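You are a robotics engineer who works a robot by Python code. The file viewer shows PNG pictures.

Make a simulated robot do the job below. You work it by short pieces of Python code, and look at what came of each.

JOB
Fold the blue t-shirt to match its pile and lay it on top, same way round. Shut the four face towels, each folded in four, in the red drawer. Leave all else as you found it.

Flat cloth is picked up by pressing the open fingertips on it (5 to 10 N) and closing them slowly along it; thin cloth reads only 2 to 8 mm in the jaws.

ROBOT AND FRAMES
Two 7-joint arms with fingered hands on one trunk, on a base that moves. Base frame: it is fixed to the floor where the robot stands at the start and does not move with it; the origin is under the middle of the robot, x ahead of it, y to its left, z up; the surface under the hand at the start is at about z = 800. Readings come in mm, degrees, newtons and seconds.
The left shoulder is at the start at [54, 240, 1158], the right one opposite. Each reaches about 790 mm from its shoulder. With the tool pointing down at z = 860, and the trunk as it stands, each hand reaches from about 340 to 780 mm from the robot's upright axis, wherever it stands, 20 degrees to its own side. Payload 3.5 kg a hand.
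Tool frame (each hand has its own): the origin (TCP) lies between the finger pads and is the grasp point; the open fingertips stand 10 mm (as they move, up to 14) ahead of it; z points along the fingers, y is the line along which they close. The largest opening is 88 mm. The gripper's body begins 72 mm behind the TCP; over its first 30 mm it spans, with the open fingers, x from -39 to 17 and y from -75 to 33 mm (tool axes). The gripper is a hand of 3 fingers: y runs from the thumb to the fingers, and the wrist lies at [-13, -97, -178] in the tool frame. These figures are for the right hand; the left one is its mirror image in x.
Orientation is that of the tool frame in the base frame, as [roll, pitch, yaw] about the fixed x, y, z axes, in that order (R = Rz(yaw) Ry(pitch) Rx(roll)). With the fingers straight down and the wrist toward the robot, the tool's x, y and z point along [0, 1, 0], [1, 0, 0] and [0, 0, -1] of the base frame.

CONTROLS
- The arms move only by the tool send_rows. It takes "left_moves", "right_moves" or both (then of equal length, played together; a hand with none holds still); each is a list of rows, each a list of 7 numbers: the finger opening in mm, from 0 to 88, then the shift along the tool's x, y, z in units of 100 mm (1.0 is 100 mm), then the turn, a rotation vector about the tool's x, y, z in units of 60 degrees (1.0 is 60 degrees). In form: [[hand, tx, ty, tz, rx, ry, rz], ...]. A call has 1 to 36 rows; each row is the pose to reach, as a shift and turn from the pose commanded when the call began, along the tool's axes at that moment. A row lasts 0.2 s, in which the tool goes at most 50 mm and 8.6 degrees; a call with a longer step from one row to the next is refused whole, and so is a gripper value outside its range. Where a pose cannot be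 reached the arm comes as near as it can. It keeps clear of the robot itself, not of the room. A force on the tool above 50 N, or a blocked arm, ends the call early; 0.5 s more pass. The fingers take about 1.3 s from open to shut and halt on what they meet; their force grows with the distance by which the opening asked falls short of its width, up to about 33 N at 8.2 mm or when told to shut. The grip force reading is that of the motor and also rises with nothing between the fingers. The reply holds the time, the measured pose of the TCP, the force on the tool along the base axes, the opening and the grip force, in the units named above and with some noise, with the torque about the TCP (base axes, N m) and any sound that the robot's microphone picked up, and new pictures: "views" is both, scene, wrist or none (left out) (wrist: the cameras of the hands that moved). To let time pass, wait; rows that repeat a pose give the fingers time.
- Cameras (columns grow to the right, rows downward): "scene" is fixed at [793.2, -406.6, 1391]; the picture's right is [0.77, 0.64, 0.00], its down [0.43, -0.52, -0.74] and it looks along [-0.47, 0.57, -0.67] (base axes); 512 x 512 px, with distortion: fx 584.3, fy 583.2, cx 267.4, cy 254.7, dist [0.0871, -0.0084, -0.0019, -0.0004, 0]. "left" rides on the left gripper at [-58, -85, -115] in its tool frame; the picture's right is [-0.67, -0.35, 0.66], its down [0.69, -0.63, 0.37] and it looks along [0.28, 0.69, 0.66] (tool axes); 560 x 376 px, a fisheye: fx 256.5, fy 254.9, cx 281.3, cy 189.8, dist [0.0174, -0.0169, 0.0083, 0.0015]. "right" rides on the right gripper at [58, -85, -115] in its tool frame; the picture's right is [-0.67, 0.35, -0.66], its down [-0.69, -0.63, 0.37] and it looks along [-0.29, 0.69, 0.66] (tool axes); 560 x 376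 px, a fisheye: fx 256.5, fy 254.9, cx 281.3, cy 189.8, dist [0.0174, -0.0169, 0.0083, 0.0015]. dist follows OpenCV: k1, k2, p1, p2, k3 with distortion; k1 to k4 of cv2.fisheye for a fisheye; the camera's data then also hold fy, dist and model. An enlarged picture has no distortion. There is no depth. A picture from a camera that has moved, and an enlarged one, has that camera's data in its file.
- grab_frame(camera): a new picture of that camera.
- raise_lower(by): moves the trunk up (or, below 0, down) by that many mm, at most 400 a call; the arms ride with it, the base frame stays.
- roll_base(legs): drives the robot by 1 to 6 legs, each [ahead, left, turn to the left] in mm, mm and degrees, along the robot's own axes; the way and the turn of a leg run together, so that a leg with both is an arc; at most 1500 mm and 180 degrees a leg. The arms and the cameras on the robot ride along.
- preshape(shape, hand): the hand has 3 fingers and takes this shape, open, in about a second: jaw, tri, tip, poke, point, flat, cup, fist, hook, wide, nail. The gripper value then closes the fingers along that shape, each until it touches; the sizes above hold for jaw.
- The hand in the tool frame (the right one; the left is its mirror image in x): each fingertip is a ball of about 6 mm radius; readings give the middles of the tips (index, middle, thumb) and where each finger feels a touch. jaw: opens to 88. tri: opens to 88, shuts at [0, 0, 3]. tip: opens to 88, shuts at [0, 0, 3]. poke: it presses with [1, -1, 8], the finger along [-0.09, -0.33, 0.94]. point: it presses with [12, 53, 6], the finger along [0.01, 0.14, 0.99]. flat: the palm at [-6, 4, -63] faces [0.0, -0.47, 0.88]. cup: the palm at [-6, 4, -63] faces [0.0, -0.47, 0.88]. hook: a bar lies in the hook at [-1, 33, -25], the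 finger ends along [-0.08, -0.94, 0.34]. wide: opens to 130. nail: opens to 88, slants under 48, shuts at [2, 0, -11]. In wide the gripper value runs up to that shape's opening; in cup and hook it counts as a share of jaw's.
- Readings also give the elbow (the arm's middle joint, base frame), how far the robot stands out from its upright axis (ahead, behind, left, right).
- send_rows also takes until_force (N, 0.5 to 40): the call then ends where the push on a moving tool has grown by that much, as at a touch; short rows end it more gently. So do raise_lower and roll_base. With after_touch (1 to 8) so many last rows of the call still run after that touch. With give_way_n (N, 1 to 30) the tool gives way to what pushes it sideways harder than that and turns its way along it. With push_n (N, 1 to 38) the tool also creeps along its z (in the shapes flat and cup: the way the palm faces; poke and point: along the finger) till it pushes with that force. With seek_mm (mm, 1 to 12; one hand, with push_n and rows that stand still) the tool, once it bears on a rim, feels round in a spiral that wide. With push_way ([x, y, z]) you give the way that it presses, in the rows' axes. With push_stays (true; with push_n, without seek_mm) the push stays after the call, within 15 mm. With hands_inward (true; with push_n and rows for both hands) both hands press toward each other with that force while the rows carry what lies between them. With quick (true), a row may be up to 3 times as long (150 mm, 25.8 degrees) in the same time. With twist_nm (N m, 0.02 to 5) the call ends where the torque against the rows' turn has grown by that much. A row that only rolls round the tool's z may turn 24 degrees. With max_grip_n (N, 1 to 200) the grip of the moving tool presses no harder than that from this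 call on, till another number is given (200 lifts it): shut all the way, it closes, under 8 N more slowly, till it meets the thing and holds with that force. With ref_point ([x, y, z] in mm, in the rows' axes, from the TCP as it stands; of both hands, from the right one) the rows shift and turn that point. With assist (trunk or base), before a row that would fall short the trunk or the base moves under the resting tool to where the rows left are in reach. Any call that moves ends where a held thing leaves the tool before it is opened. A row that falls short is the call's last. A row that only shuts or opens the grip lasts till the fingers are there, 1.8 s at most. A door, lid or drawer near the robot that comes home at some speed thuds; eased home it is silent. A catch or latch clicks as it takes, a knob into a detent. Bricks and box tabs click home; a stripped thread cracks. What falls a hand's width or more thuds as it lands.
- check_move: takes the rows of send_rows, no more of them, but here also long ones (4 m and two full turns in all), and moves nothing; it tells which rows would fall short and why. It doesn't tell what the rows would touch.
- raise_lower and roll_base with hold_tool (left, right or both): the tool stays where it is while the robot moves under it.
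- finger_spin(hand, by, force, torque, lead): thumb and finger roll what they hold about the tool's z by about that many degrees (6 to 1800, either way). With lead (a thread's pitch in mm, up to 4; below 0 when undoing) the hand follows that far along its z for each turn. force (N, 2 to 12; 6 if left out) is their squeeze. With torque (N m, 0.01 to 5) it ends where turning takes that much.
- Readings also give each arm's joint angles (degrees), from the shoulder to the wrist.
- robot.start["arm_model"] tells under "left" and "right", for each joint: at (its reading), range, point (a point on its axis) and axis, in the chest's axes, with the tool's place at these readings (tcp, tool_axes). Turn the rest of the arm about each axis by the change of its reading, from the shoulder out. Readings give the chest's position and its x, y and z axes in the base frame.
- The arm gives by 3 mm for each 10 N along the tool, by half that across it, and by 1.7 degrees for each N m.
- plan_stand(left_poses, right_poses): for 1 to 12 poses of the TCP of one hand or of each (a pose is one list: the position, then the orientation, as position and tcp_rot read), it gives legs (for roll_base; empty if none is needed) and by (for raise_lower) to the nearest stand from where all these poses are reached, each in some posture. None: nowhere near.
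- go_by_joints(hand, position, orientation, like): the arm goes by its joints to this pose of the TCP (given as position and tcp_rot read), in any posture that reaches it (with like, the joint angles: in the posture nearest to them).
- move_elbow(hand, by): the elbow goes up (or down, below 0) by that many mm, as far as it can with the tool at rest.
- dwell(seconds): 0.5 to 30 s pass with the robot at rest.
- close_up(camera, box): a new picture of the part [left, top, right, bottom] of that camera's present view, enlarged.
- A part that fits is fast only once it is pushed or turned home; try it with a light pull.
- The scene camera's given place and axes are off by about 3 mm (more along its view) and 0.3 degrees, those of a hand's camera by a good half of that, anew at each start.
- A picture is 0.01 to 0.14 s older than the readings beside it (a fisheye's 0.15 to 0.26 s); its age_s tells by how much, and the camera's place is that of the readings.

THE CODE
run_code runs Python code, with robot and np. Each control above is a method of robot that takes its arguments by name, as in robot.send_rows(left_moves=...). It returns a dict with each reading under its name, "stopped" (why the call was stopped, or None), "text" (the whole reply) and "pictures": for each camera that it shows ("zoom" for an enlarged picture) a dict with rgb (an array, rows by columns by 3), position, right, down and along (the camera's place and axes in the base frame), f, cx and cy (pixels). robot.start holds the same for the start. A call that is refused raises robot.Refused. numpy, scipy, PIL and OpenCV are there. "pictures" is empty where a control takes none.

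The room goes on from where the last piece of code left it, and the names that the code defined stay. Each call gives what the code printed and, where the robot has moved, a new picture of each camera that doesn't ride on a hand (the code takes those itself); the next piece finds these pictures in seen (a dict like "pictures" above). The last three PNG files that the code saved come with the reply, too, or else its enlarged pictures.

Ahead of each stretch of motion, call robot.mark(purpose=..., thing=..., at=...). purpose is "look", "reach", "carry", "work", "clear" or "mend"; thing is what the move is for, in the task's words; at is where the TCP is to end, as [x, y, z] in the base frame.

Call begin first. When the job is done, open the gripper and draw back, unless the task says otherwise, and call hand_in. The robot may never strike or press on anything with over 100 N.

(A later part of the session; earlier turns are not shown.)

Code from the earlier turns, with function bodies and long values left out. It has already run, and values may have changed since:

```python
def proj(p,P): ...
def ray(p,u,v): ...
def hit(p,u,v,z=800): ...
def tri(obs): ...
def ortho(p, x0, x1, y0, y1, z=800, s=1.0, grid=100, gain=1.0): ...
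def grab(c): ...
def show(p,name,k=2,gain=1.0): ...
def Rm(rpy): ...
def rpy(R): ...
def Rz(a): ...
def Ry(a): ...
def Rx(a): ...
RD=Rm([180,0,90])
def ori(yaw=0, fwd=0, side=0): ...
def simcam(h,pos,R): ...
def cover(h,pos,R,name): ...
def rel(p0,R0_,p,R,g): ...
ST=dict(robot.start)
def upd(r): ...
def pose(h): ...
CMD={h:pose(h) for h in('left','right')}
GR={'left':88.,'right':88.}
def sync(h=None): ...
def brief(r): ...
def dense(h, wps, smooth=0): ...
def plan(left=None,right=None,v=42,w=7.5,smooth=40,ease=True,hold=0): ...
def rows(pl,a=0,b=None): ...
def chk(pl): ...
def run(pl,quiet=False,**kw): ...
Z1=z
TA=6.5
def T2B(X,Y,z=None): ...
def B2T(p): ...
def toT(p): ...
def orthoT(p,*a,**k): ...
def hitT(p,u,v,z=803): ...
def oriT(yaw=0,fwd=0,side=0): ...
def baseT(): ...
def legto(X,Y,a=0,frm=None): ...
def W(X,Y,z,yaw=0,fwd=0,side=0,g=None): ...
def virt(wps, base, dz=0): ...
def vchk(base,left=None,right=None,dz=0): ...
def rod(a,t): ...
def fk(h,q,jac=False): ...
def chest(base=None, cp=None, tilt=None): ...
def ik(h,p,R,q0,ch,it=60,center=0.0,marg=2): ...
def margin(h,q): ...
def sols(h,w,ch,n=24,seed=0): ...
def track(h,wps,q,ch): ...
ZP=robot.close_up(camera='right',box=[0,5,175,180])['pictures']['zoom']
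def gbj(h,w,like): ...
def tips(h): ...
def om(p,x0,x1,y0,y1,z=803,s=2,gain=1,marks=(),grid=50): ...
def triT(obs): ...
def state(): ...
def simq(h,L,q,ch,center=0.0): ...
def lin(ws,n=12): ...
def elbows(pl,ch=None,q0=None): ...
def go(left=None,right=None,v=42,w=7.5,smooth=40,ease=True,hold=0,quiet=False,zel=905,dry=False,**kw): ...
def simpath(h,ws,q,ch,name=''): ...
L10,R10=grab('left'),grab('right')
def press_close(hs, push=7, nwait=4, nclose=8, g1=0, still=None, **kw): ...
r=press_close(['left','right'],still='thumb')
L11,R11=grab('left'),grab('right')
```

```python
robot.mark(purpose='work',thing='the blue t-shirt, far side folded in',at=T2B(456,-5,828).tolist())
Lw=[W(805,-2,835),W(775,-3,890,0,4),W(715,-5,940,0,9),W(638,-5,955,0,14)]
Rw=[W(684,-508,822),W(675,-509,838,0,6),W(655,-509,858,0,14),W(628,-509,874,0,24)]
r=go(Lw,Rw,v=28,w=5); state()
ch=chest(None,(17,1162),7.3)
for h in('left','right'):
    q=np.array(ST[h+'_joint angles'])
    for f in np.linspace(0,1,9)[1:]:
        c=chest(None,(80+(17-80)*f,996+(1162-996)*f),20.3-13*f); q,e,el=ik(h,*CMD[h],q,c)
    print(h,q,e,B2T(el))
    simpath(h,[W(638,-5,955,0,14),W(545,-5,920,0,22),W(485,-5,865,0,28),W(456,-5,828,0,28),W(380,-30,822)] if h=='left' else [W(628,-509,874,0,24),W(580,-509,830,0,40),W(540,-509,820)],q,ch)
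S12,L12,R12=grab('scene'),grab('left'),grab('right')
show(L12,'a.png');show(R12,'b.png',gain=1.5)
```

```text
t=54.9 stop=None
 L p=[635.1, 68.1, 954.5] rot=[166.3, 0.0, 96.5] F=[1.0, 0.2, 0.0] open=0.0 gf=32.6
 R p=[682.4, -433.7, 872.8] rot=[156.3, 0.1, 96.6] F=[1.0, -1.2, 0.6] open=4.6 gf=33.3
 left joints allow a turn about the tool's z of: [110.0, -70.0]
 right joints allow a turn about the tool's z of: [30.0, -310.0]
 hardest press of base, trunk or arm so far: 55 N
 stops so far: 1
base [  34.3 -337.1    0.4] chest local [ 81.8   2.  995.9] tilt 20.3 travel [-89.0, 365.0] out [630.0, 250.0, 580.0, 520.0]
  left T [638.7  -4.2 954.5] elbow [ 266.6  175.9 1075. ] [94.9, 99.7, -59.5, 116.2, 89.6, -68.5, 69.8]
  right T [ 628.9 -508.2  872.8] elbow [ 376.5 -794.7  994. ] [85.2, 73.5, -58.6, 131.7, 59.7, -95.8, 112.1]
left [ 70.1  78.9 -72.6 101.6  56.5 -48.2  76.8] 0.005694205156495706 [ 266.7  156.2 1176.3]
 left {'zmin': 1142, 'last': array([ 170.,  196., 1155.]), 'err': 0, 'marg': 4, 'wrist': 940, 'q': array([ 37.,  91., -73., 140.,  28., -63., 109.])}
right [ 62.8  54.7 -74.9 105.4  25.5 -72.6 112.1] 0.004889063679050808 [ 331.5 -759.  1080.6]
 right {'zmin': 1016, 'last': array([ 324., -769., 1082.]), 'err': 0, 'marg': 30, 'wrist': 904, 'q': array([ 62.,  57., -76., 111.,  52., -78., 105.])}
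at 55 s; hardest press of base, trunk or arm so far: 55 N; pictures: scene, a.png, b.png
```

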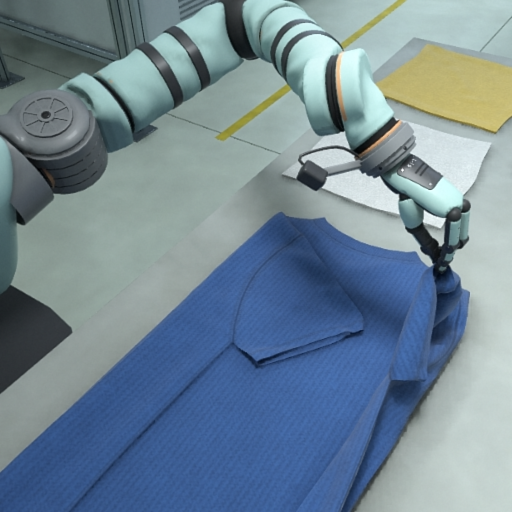

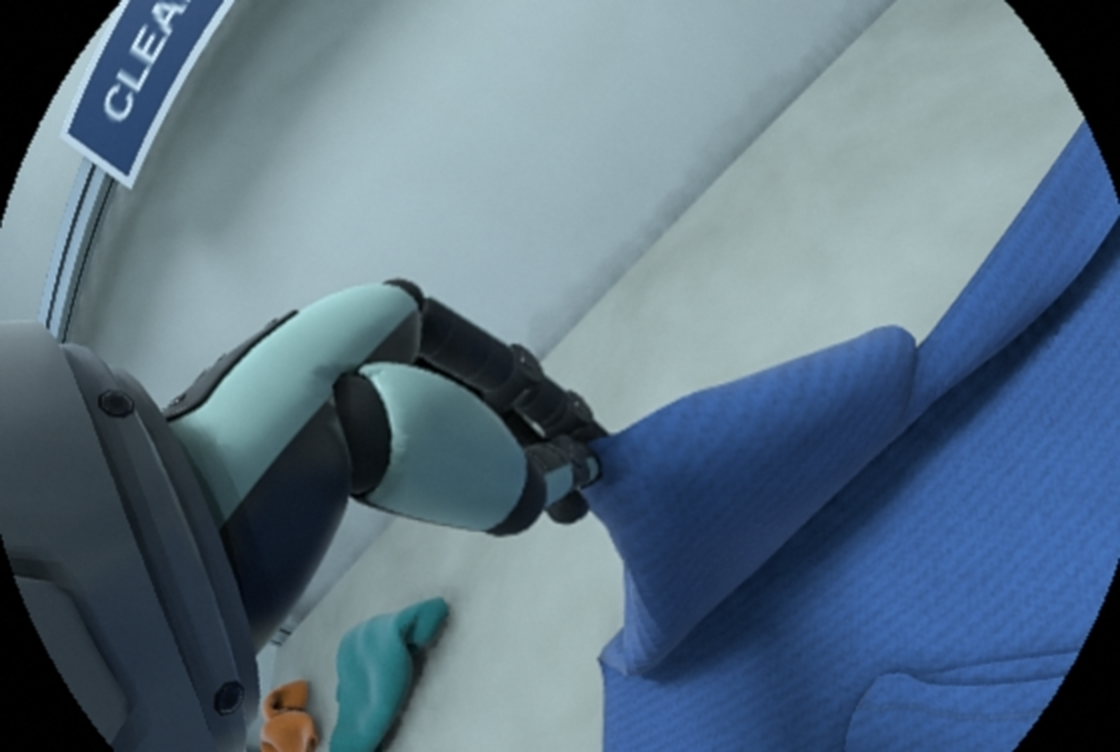

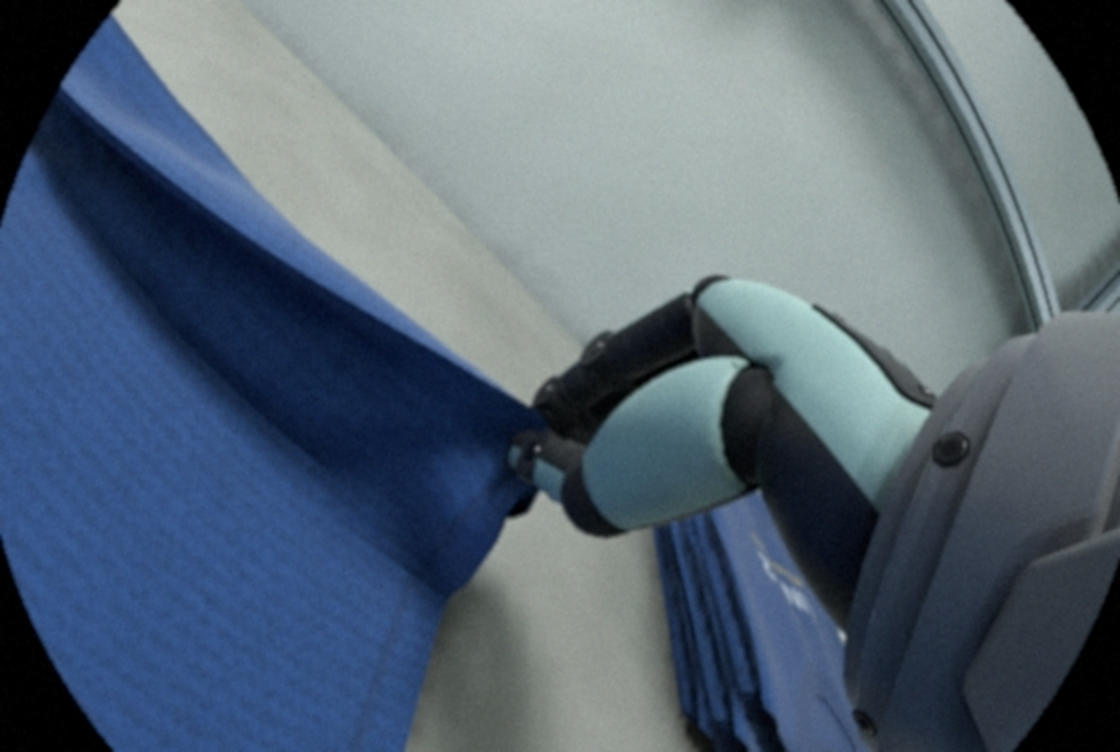

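```python
r=upd(robot.raise_lower(by=150,hold_tool='both')); brief(r); sync(); state()
assert not r['stopped']
Lw=[W(545,-5,920,0,22),W(485,-5,866,0,28),W(458,-5,830,0,28)]
Rw=[W(600,-509,866,0,32),W(584,-509,846,0,40),W(578,-509,829,0,40)]
r=go(Lw,Rw,v=26,w=5); state()
S13,L13,R13=grab('scene'),grab('left'),grab('right')
om(S13,200,900,-600,300,z=806,s=1.1,grid=100).save('a.png')
om(R13,300,750,-600,-150,z=806,s=1.8,gain=1.5,marks=tips('right')).save('b.png')
show(R13,'c.png',gain=1.5)
```

```text
t=58.8 stop=None
 L p=[634.8, 68.5, 953.5] rot=[166.5, 0.1, 96.5] F=[-1.5, -0.2, -0.1] open=0.0 gf=33.4
 R p=[682.2, -433.8, 871.8] rot=[156.4, 0.1, 96.7] F=[-0.3, 0.7, -1.2] open=4.6 gf=32.8
 hardest press of base, trunk or arm so far: 55 N
 stops so far: 1
base [  34.3 -337.1    0.4] chest local [  14.6    2.3 1163.5] tilt 7.2 travel [-239.0, 215.0] out [630.0, 250.0, 560.0, 490.0]
  left T [638.5  -3.8 953.5] elbow [ 264.5  157.1 1182. ] [71.5, 79.1, -74.4, 101.9, 56.2, -47.9, 77.8]
  right T [ 628.7 -508.2  871.8] elbow [ 328.2 -759.  1084. ] [63.0, 55.1, -75.4, 105.5, 25.3, -72.1, 112.4]
t=61.9 stop=None
 L p=[456.5, 46.7, 830.1] rot=[151.9, 0.0, 96.4] F=[-0.3, 0.5, 1.3] open=0.0 gf=32.5
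 R p=[631.4, -439.9, 829.8] rot=[140.0, -0.1, 96.5] F=[-1.0, 0.5, 1.7] open=4.6 gf=32.9
 left joints allow a turn about the tool's z of: [50.0, -130.0]
 right joints allow a turn about the tool's z of: [110.0, -300.0]
 hardest press of base, trunk or arm so far: 55 N
 stops so far: 1
base [  34.3 -337.1    0.4] chest local [  13.7    2.3 1162.8] tilt 7.2 travel [-239.0, 215.0] out [560.0, 250.0, 600.0, 500.0]
  left T [458.9  -5.3 830.1] elbow [ 159.2  196.2 1117. ] [27.3, 84.9, -68.7, 128.2, -14.4, -62.9, 131.7]
  right T [ 577.5 -508.5  829.8] elbow [ 285.1 -766.2 1018. ] [47.5, 51.9, -77.1, 109.0, -7.3, -81.9, 129.9]
at 62 s; hardest press of base, trunk or arm so far: 55 N; pictures: scene, a.png, b.png, c.png
```

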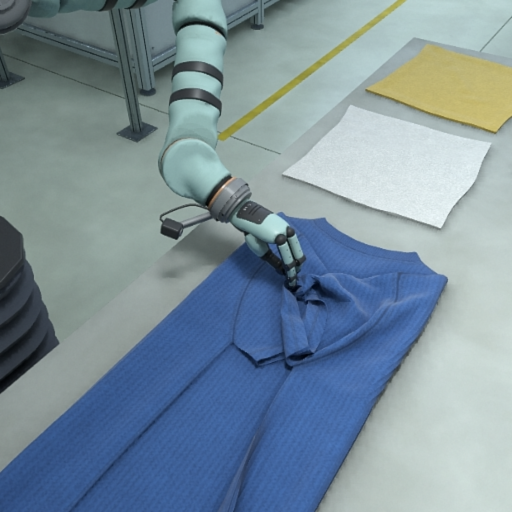

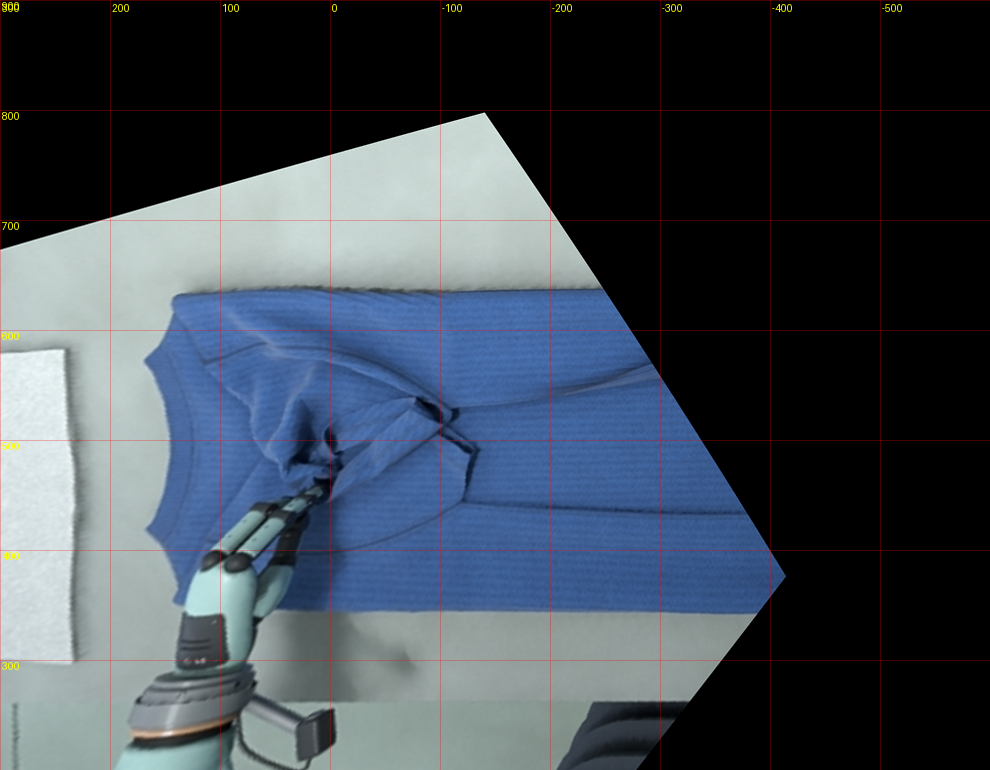

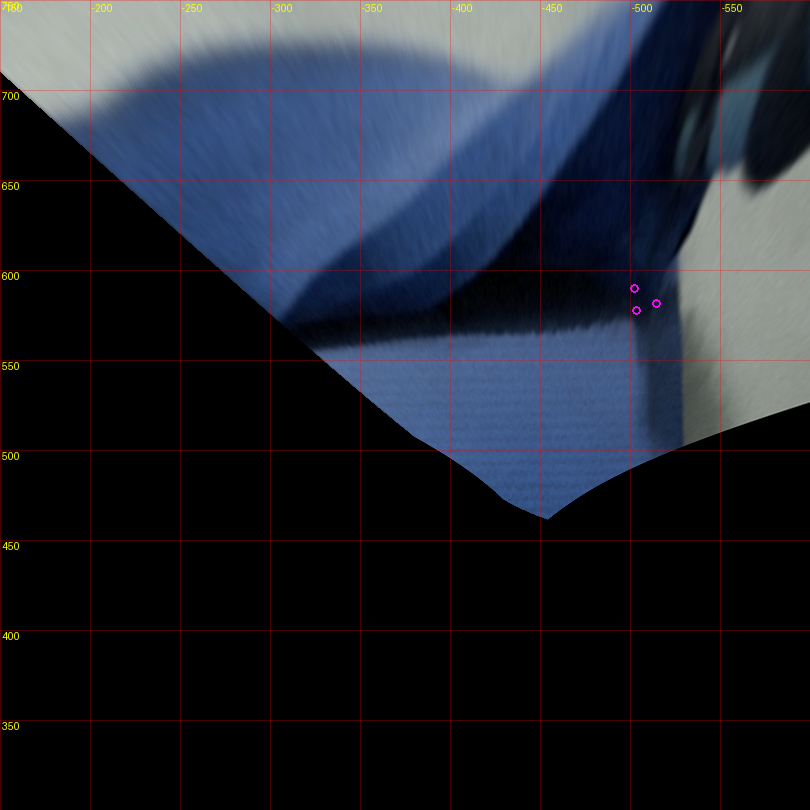

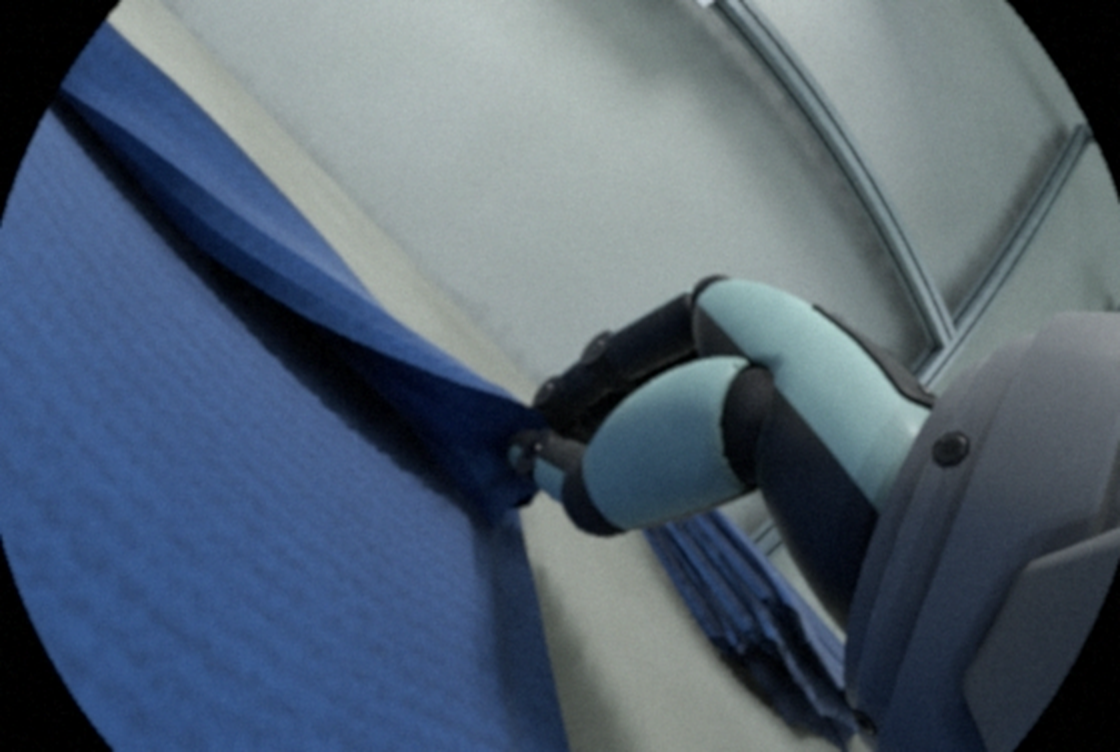

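```python
robot.mark(purpose='clear',thing='the blue t-shirt, far flap',at=T2B(530,-25,880).tolist())
r=go(left=[W(456,-5,831,0,28,g=22),W(440,-5,850,0,22,g=36),W(470,-15,890,-20,8,g=56),W(540,-25,885,-40,0,g=64)],
     right=[W(574,-509,831,0,40,g=22),W(552,-509,850,0,34,g=36),W(560,-509,890,0,15,g=30),W(605,-509,890,0,0,g=20)],v=30); state()
S14,L14,R14=grab('scene'),grab('left'),grab('right')
om(S14,200,900,-600,300,z=806,s=1.1,grid=100).save('a.png')
om(R14,300,750,-600,-100,z=806,s=1.8,gain=1.5,marks=tips('right')).save('b.png')
om(L14,300,750,-300,200,z=812,s=1.8,gain=1.1,marks=tips('left')).save('c.png')
```

```text
t=65.0 stop=None
 L p=[540.1, 36.7, 885.5] rot=[179.8, 0.1, 56.6] F=[-1.0, 0.0, 1.4] open=64.6 gf=0.0
 R p=[659.1, -437.7, 890.1] rot=[179.7, 0.4, 96.6] F=[-0.4, 1.1, -1.4] open=19.4 gf=0.0
 left joints allow a turn about the tool's z of: [0.0, 0.0]
 right joints allow a turn about the tool's z of: [60.0, -140.0]
 hardest press of base, trunk or arm so far: 55 N
 stops so far: 1
base [  34.3 -337.1    0.4] chest local [  15.     2.3 1162.5] tilt 7.3 travel [-239.0, 215.0] out [610.0, 250.0, 570.0, 480.0]
  left T [540.8 -24.7 885.5] elbow [ 252.8  160.4 1215. ] [84.6, 84.1, -102.1, 103.7, 109.9, -24.5, -7.2]
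  right T [ 605.3 -509.5  890.1] elbow [ 342.8 -754.7 1120. ] [70.8, 56.6, -70.9, 102.5, 65.3, -77.5, 93.3]
at 65 s; hardest press of base, trunk or arm so far: 55 N; pictures: scene, a.png, b.png, c.png
```

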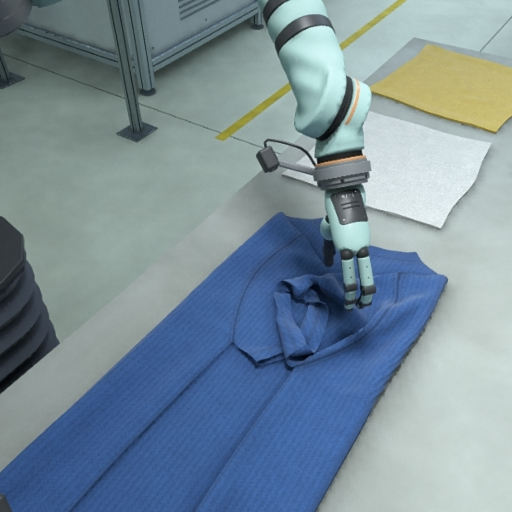

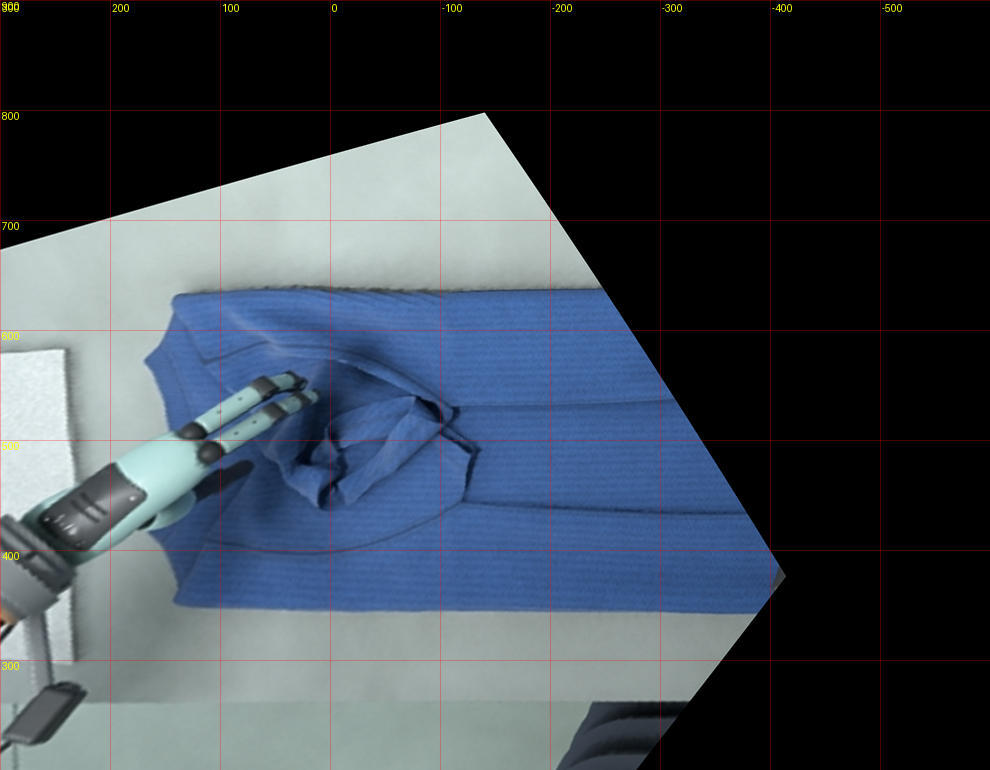

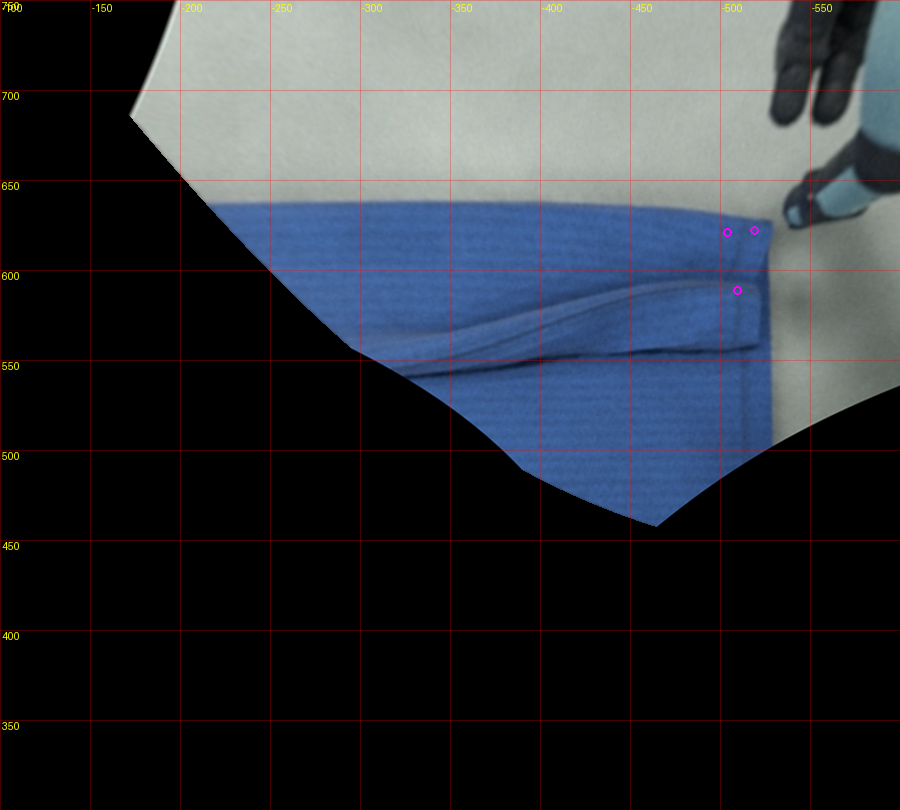

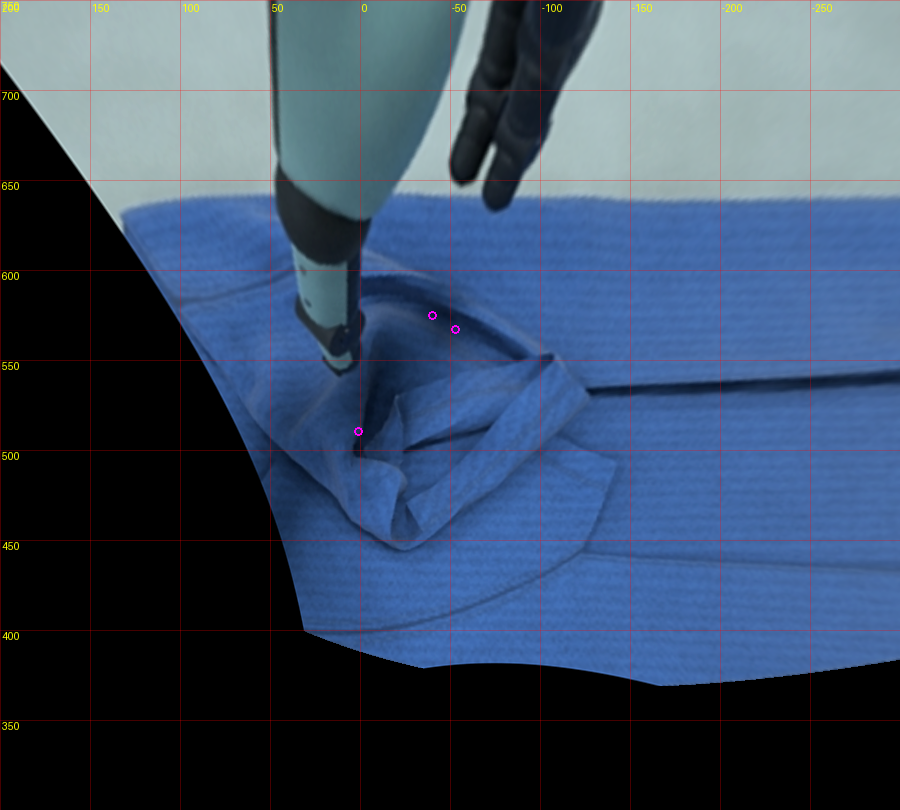

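```python
Za=robot.close_up(camera='scene',box=[250,240,410,400])['pictures']['zoom']; show(Za,'a.png',k=1.8,gain=1.4)
show(L14,'b.png',gain=1.2)
Zc=robot.close_up(camera='right',box=[80,170,290,376])['pictures']['zoom']; show(Zc,'c.png',k=1.6,gain=1.8)
```

```text
at 65 s; hardest press of base, trunk or arm so far: 55 N; pictures: a.png, b.png, c.png
```

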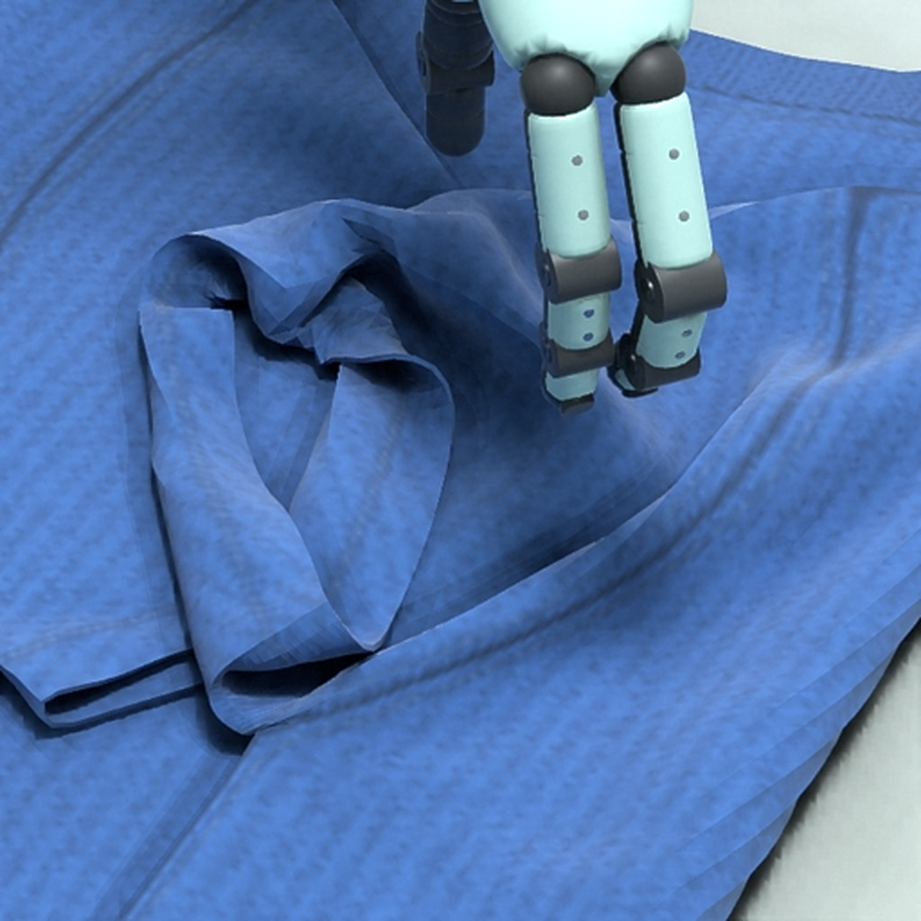

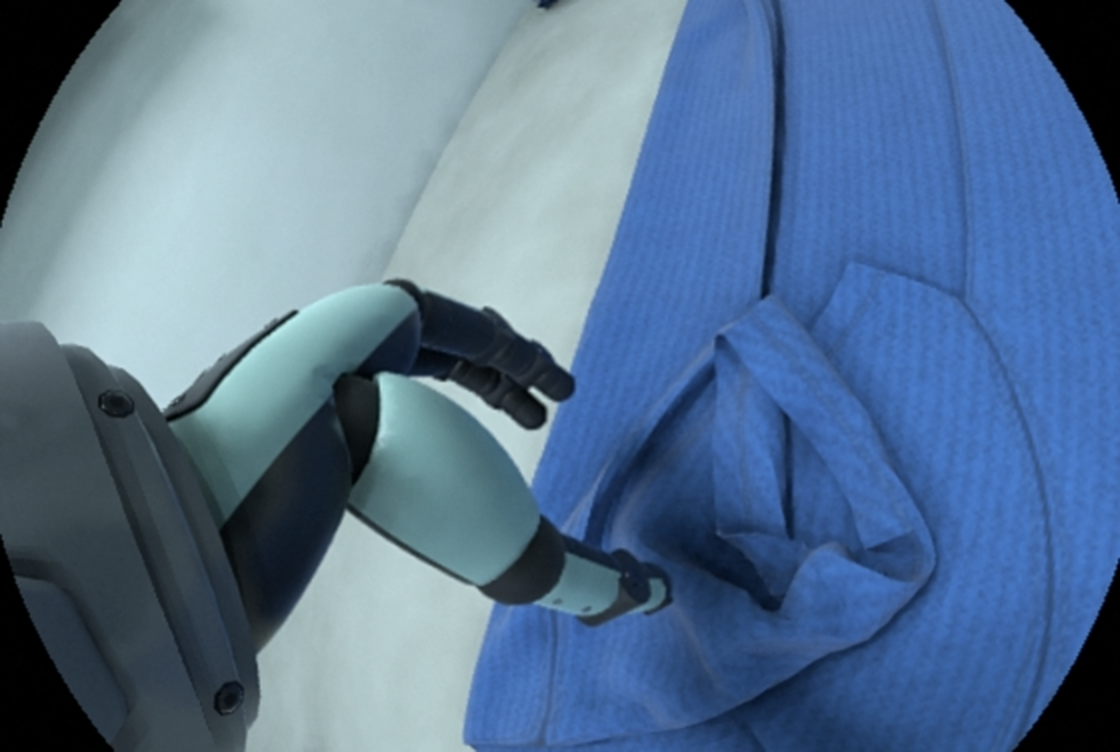

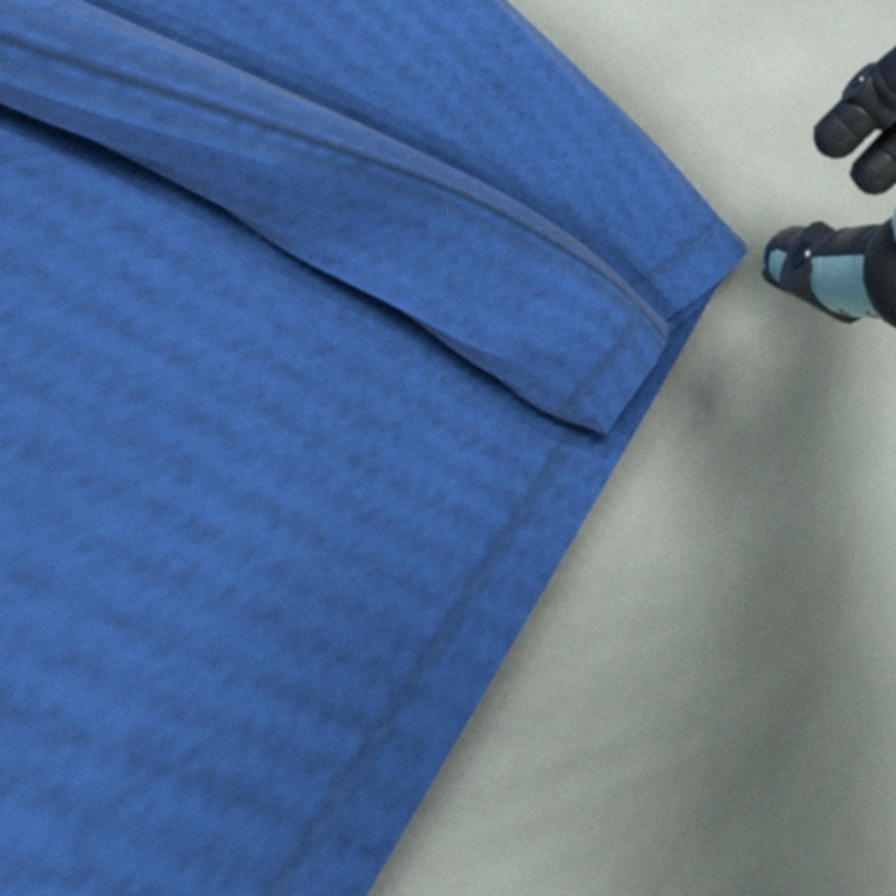

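```python
for yaw in (-55,-40,-30):
    Lw=[W(553,-25,855,yaw,0,g=44),W(553,-25,828,yaw,0,g=44),W(480,-32,826,yaw),W(395,-40,823,yaw),W(385,-40,885,yaw)]
    Rw=[W(612,-508,855,0,0,g=2),W(612,-508,822,0,0,g=0),W(570,-508,819),W(505,-508,818),W(495,-508,885)]
    print(yaw); pl=go(Lw,Rw,v=26,smooth=10,dry=True)
```

```text
-55
every row is in reach 13 rows
  left {'zmin': 1157, 'last': array([ 163.,  191., 1238.]), 'err': 0, 'marg': 13, 'wrist': 1002, 'q': array([  82.,  102., -108.,  131.,  101.,  -20.,  -19.])}
  right {'zmin': 1075, 'last': array([ 309., -789., 1113.]), 'err': 0, 'marg': 17, 'wrist': 996, 'q': array([ 64.,  64., -71., 127.,  62., -90., 111.])}
-40
every row is in reach 13 rows
  left {'zmin': 1182, 'last': array([ 153.,  194., 1233.]), 'err': 0, 'marg': 8, 'wrist': 1002, 'q': array([ 71., 104., -97., 136.,  60., -23.,  34.])}
  right {'zmin': 1075, 'last': array([ 309., -789., 1113.]), 'err': 0, 'marg': 17, 'wrist': 996, 'q': array([ 64.,  64., -71., 127.,  62., -90., 111.])}
-30
every row is in reach 13 rows
  left {'zmin': 1182, 'last': array([ 152.,  195., 1229.]), 'err': 0, 'marg': 4, 'wrist': 1002, 'q': array([ 64., 104., -90., 140.,  45., -30.,  61.])}
  right {'zmin': 1075, 'last': array([ 309., -789., 1113.]), 'err': 0, 'marg': 17, 'wrist': 996, 'q': array([ 64.,  64., -71., 127.,  62., -90., 111.])}
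at 65 s; hardest press of base, trunk or arm so far: 55 N; pictures: scene
```

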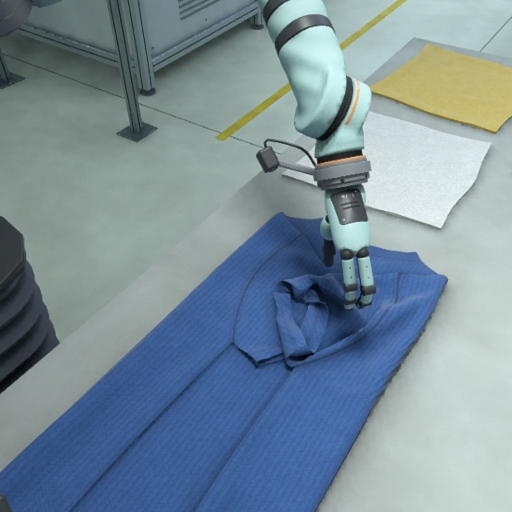

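```python
robot.mark(purpose='work',thing='the blue t-shirt, far sleeve and hem edge stroked flat',at=T2B(395,-40,823).tolist())
yaw=-48
Lw=[W(553,-25,855,yaw,0,g=44),W(553,-25,828,yaw,0,g=44),W(480,-32,826,yaw),W(395,-40,823,yaw),W(385,-40,885,yaw)]
Rw=[W(612,-508,855,0,0,g=2),W(612,-508,822,0,0,g=0),W(570,-508,819),W(505,-508,818),W(495,-508,885)]
r=go(Lw,Rw,v=24,smooth=10); state()
S15,L15,R15=grab('scene'),grab('left'),grab('right')
om(S15,200,900,-600,300,z=806,s=1.1,grid=100).save('a.png')
om(R15,300,750,-600,-100,z=806,s=1.8,gain=1.5).save('b.png')
Za=robot.close_up(camera='scene',box=[220,190,460,430])['pictures']['zoom']; show(Za,'c.png',k=1.8,gain=1.4)
```

```text
t=68.2 stop=None
 L p=[386.4, 3.1, 884.5] rot=[-179.9, -0.2, 48.5] F=[-2.2, 1.9, 0.6] open=44.2 gf=0.1
 R p=[549.0, -449.1, 885.2] rot=[-179.8, -0.1, 96.1] F=[0.0, 0.8, -0.6] open=0.0 gf=33.5
 left joints allow a turn about the tool's z of: [0.0, 0.0]
 right joints allow a turn about the tool's z of: [40.0, -310.0]
 hardest press of base, trunk or arm so far: 55 N
 stops so far: 1
base [  34.3 -337.1    0.4] chest local [  13.8    2.3 1162.9] tilt 7.2 travel [-239.0, 215.0] out [490.0, 250.0, 600.0, 520.0]
  left T [384.3 -40.7 884.5] elbow [ 154.7  191.7 1237. ] [75.5, 103.7, -102.0, 134.2, 79.5, -20.2, 7.6]
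  right T [ 494.6 -508.4  885.2] elbow [ 308.6 -790.  1116. ] [64.0, 64.2, -71.1, 127.4, 62.3, -90.6, 112.3]
at 69 s; hardest press of base, trunk or arm so far: 55 N; pictures: scene, a.png, b.png, c.png
```

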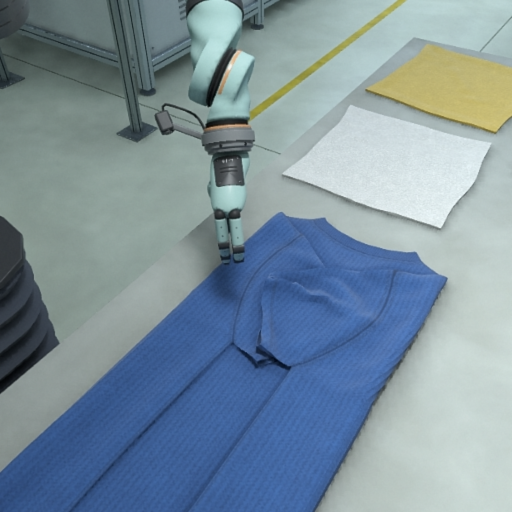

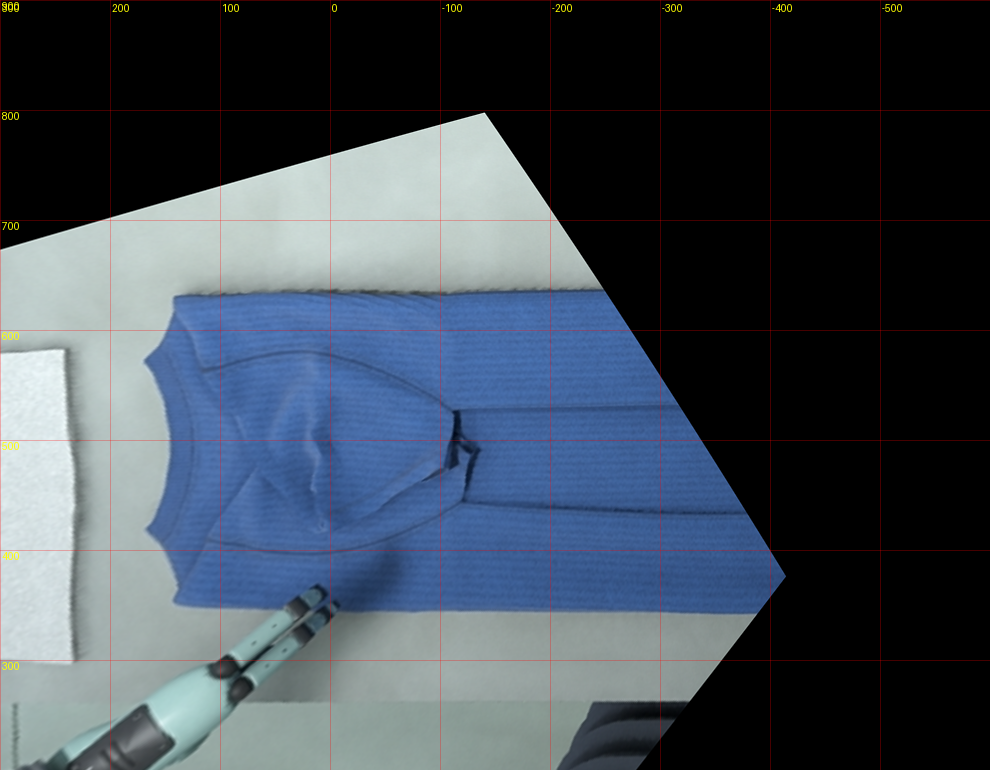

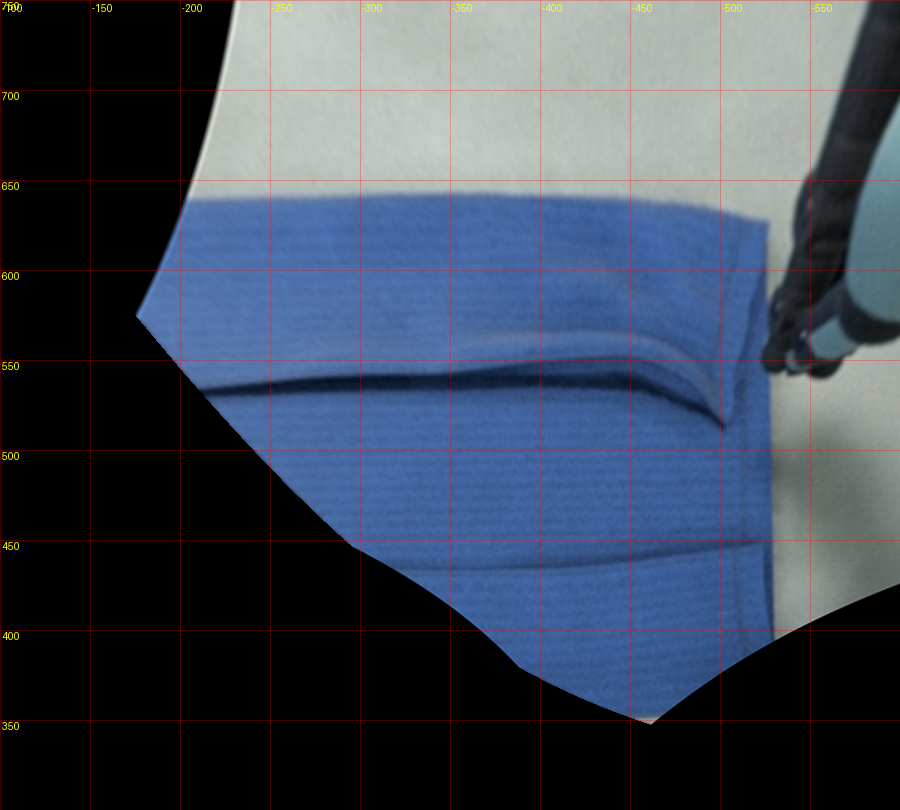

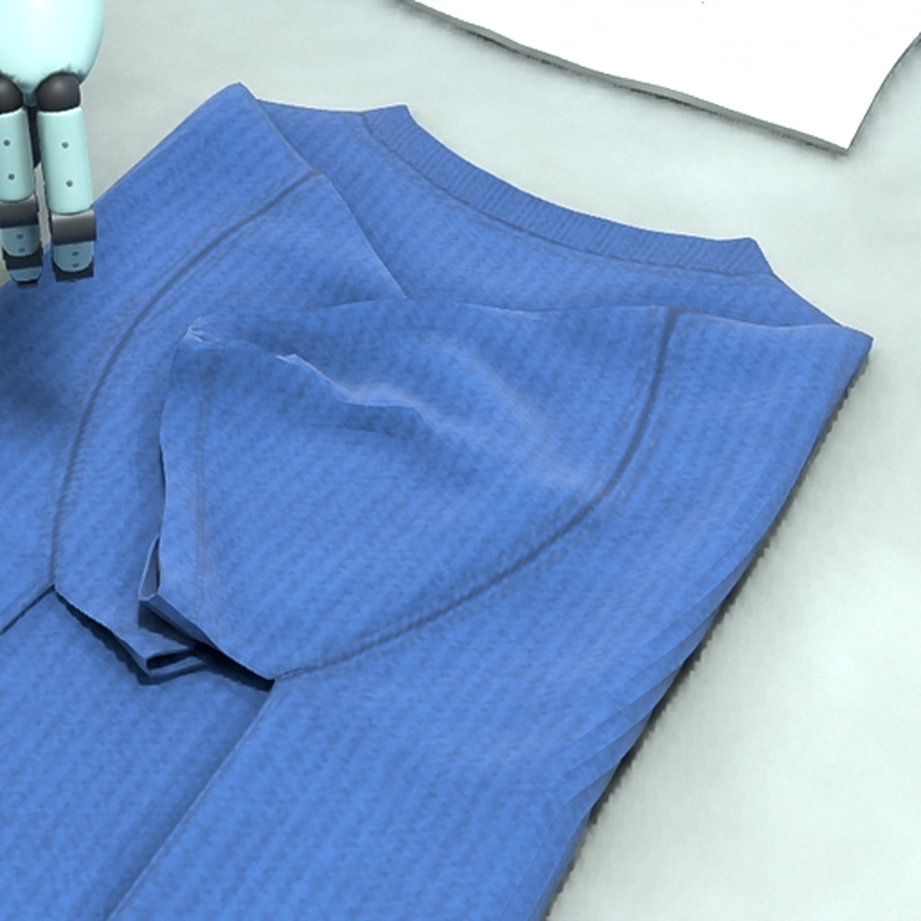

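```python
show(ZP,'a.png',k=2,gain=1.6)
def hf(bx,ys,ye,yl=-15,yr=15,lean=50):
    a=(ys-ye)/2; yc=-193
    ch=chest((bx,ys,0)); out={}
    for h,X,X2,yaw in(('left',374,394,yl),('right',610,590,yr)):
        d=T2B(bx-baseT()[0],ys-baseT()[1],0)
        def Wl(X,Y,z,s): return (T2B(X,Y,z),Rz(TA)@Rx(s)@Rz(yaw)@RD)
        y1=min(yc+a,60); z1=812+np.sqrt(295**2-(y1-yc)**2)
        q=simpath(h,[(CMD[h][0]+d,CMD[h][1]),Wl(X,115,880,0),Wl(X,115,814,0),Wl(X2,115,814,0),Wl(X2,100,890,5),Wl(X2,y1,z1,12)],ST[h+'_joint angles'],ch,f'{bx} {ys} A')
        simpath(h,[Wl(X2,y1-2*a,z1,12),Wl(X2,-470,920,lean*.8),Wl(X2,-495,845,lean),Wl(X2,-540,900,lean/2)],q,chest((bx,ye,0)),f'{bx} {ye} B')
hf(-20,20,-400); hf(-40,60,-430)
```

```text
-20 20 A left {'zmin': 1087, 'last': array([ 344.,  297., 1250.]), 'err': 0, 'marg': 3, 'wrist': 992, 'q': array([ 106.,   36.,  -81.,  119.,  101., -109.,  124.])}
-20 -400 B left {'zmin': 1120, 'last': array([ 318., -310., 1170.]), 'err': 0, 'marg': 7, 'wrist': 988, 'q': array([ 104.,   -3.,  -92.,   76.,   98., -110.,  117.])}
-20 20 A right {'zmin': 1066, 'last': array([ 342., -294., 1149.]), 'err': 0, 'marg': 22, 'wrist': 992, 'q': array([ 85.,  37., -61.,  84.,  80., -75.,  76.])}
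-20 -400 B right {'zmin': 984, 'last': array([ 273., -821., 1085.]), 'err': 0, 'marg': 54, 'wrist': 931, 'q': array([ 62.,  54., -60.,  86.,  81., -41.,  49.])}
-40 60 A left {'zmin': 1086, 'last': array([ 331.,  331., 1217.]), 'err': 0, 'marg': 5, 'wrist': 992, 'q': array([ 101.,   33.,  -84.,  115.,   92., -106.,  121.])}
-40 -430 B left {'zmin': 1125, 'last': array([ 312., -310., 1170.]), 'err': 0, 'marg': 13, 'wrist': 988, 'q': array([ 102.,    3.,  -92.,   81.,   95., -109.,  116.])}
-40 60 A right {'zmin': 1066, 'last': array([ 322., -247., 1130.]), 'err': 0, 'marg': 26, 'wrist': 992, 'q': array([ 82.,  35., -63.,  78.,  77., -68.,  71.])}
-40 -430 B right {'zmin': 986, 'last': array([ 274., -822., 1085.]), 'err': 0, 'marg': 55, 'wrist': 931, 'q': array([ 66.,  48., -62.,  80.,  81., -40.,  50.])}
at 69 s; hardest press of base, trunk or arm so far: 55 N; pictures: a.png
```

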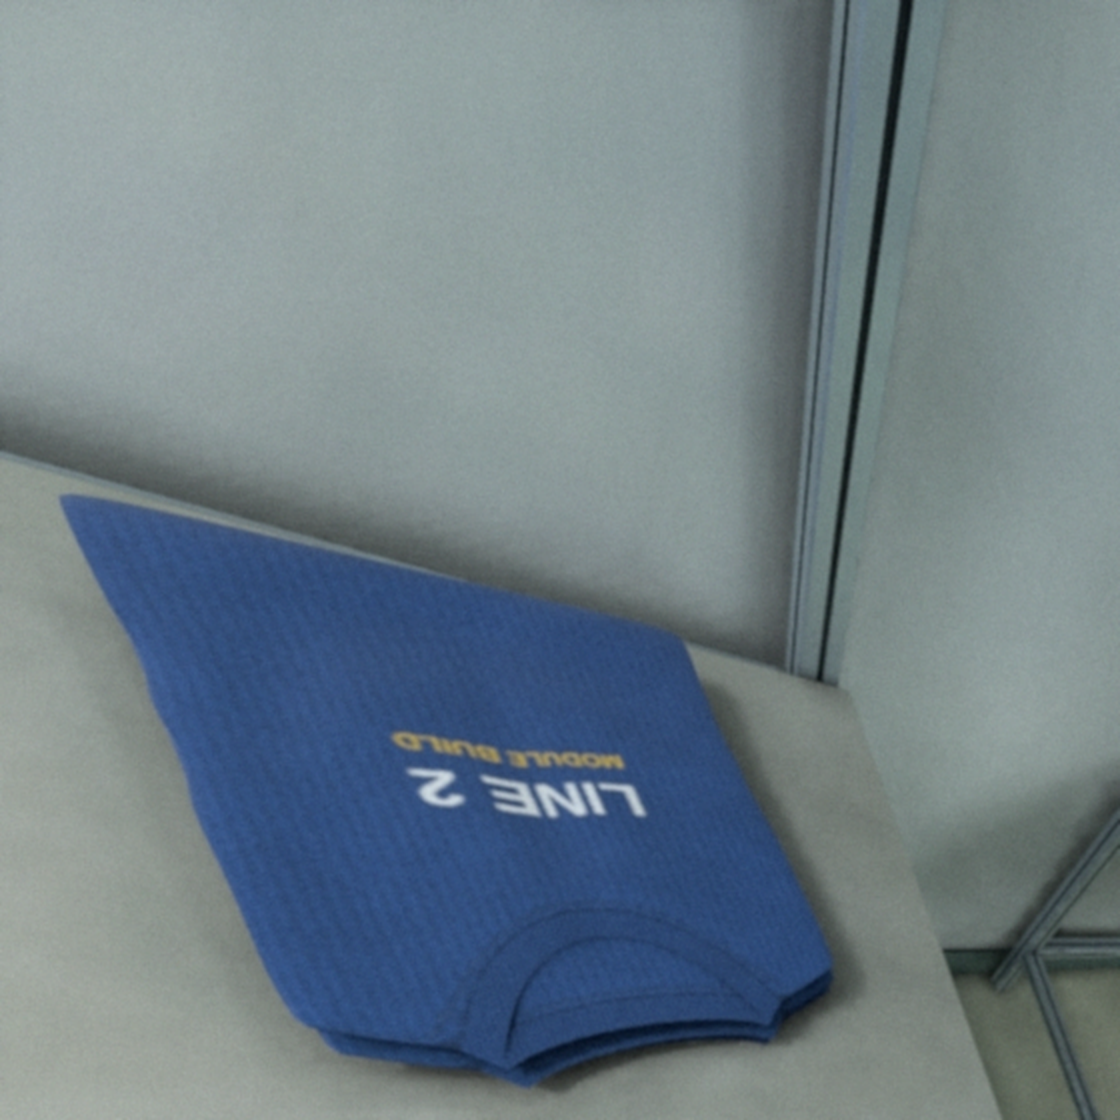

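```python
P1={'nl':(612,950),'neckL':(790,1013),'neckR':(1003,933),'nr':(1056,845),'fr':(795,352),'fl':(232,297),'L':(826,642),'2':(611,614)}
P2={'nl':(300,1022),'neckL':(510,1067),'neckR':(782,1012),'nr':(832,970),'fr':(682,638),'fl':(62,497),'L':(648,817),'2':(408,770)}
PILE={k:triT([(Z1,P1[k][0]/2,P1[k][1]/2),(ZP,P2[k][0]/2,P2[k][1]/2)]) for k in P1}
for k,v in PILE.items(): print(k,v)
robot.mark(purpose='reach',thing='the blue t-shirt, both shoulder corners',at=T2B(374,115,814).tolist())
r=upd(robot.roll_base(legs=[legto(-25,15,0)])); sync(); state()
pl=go([W(374,116,865,-10,0,g=34)],[W(612,116,865,10,0,g=34)],dry=True)
```

```text
nl (array([ 640.2, -696.7,  844.4]), [4.8, 4.8])
neckL (array([ 599.2, -767.1,  839.8]), [0.8, 0.8])
neckR (array([ 622.8, -925.1,  829.3]), [3.7, 3.7])
nr (array([ 653.3, -969.1,  852.8]), [1.9, 1.9])
fr (array([ 954.4, -939.9,  862.4]), [1.7, 1.7])
fl (array([ 947.1, -672.3,  848.7]), [1.2, 1.2])
L (array([ 785.7, -878.2,  851.8]), [1.7, 1.7])
2 (array([ 798.9, -765.5,  854.2]), [1.9, 1.9])
base [-18.6  15.2  -0.1] chest local [   9.4    0.1 1162.9] tilt 7.2 travel [-239.0, 215.0] out [490.0, 250.0, 600.0, 520.0]
  left T [329.5 307.1 884.9] elbow [ 100.9  541.1 1237. ] [75.6, 103.8, -102.0, 134.2, 79.9, -20.2, 7.3]
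  right T [ 436.2 -161.5  885.2] elbow [ 248.6 -442.  1116. ] [64.0, 64.2, -71.1, 127.4, 62.3, -90.6, 112.3]
every row is in reach 9 rows
  left {'zmin': 1110, 'last': array([ 289.,  425., 1110.]), 'err': 0, 'marg': 4, 'wrist': 1043, 'q': array([ 72.,  54., -86., 133.,  57., -95., 123.])}
  right {'zmin': 1085, 'last': array([ 322., -116., 1096.]), 'err': 0, 'marg': 21, 'wrist': 1043, 'q': array([ 86.,   0., -71.,  36.,  65., -64.,  70.])}
at 72 s; hardest press of base, trunk or arm so far: 55 N; pictures: scene
```

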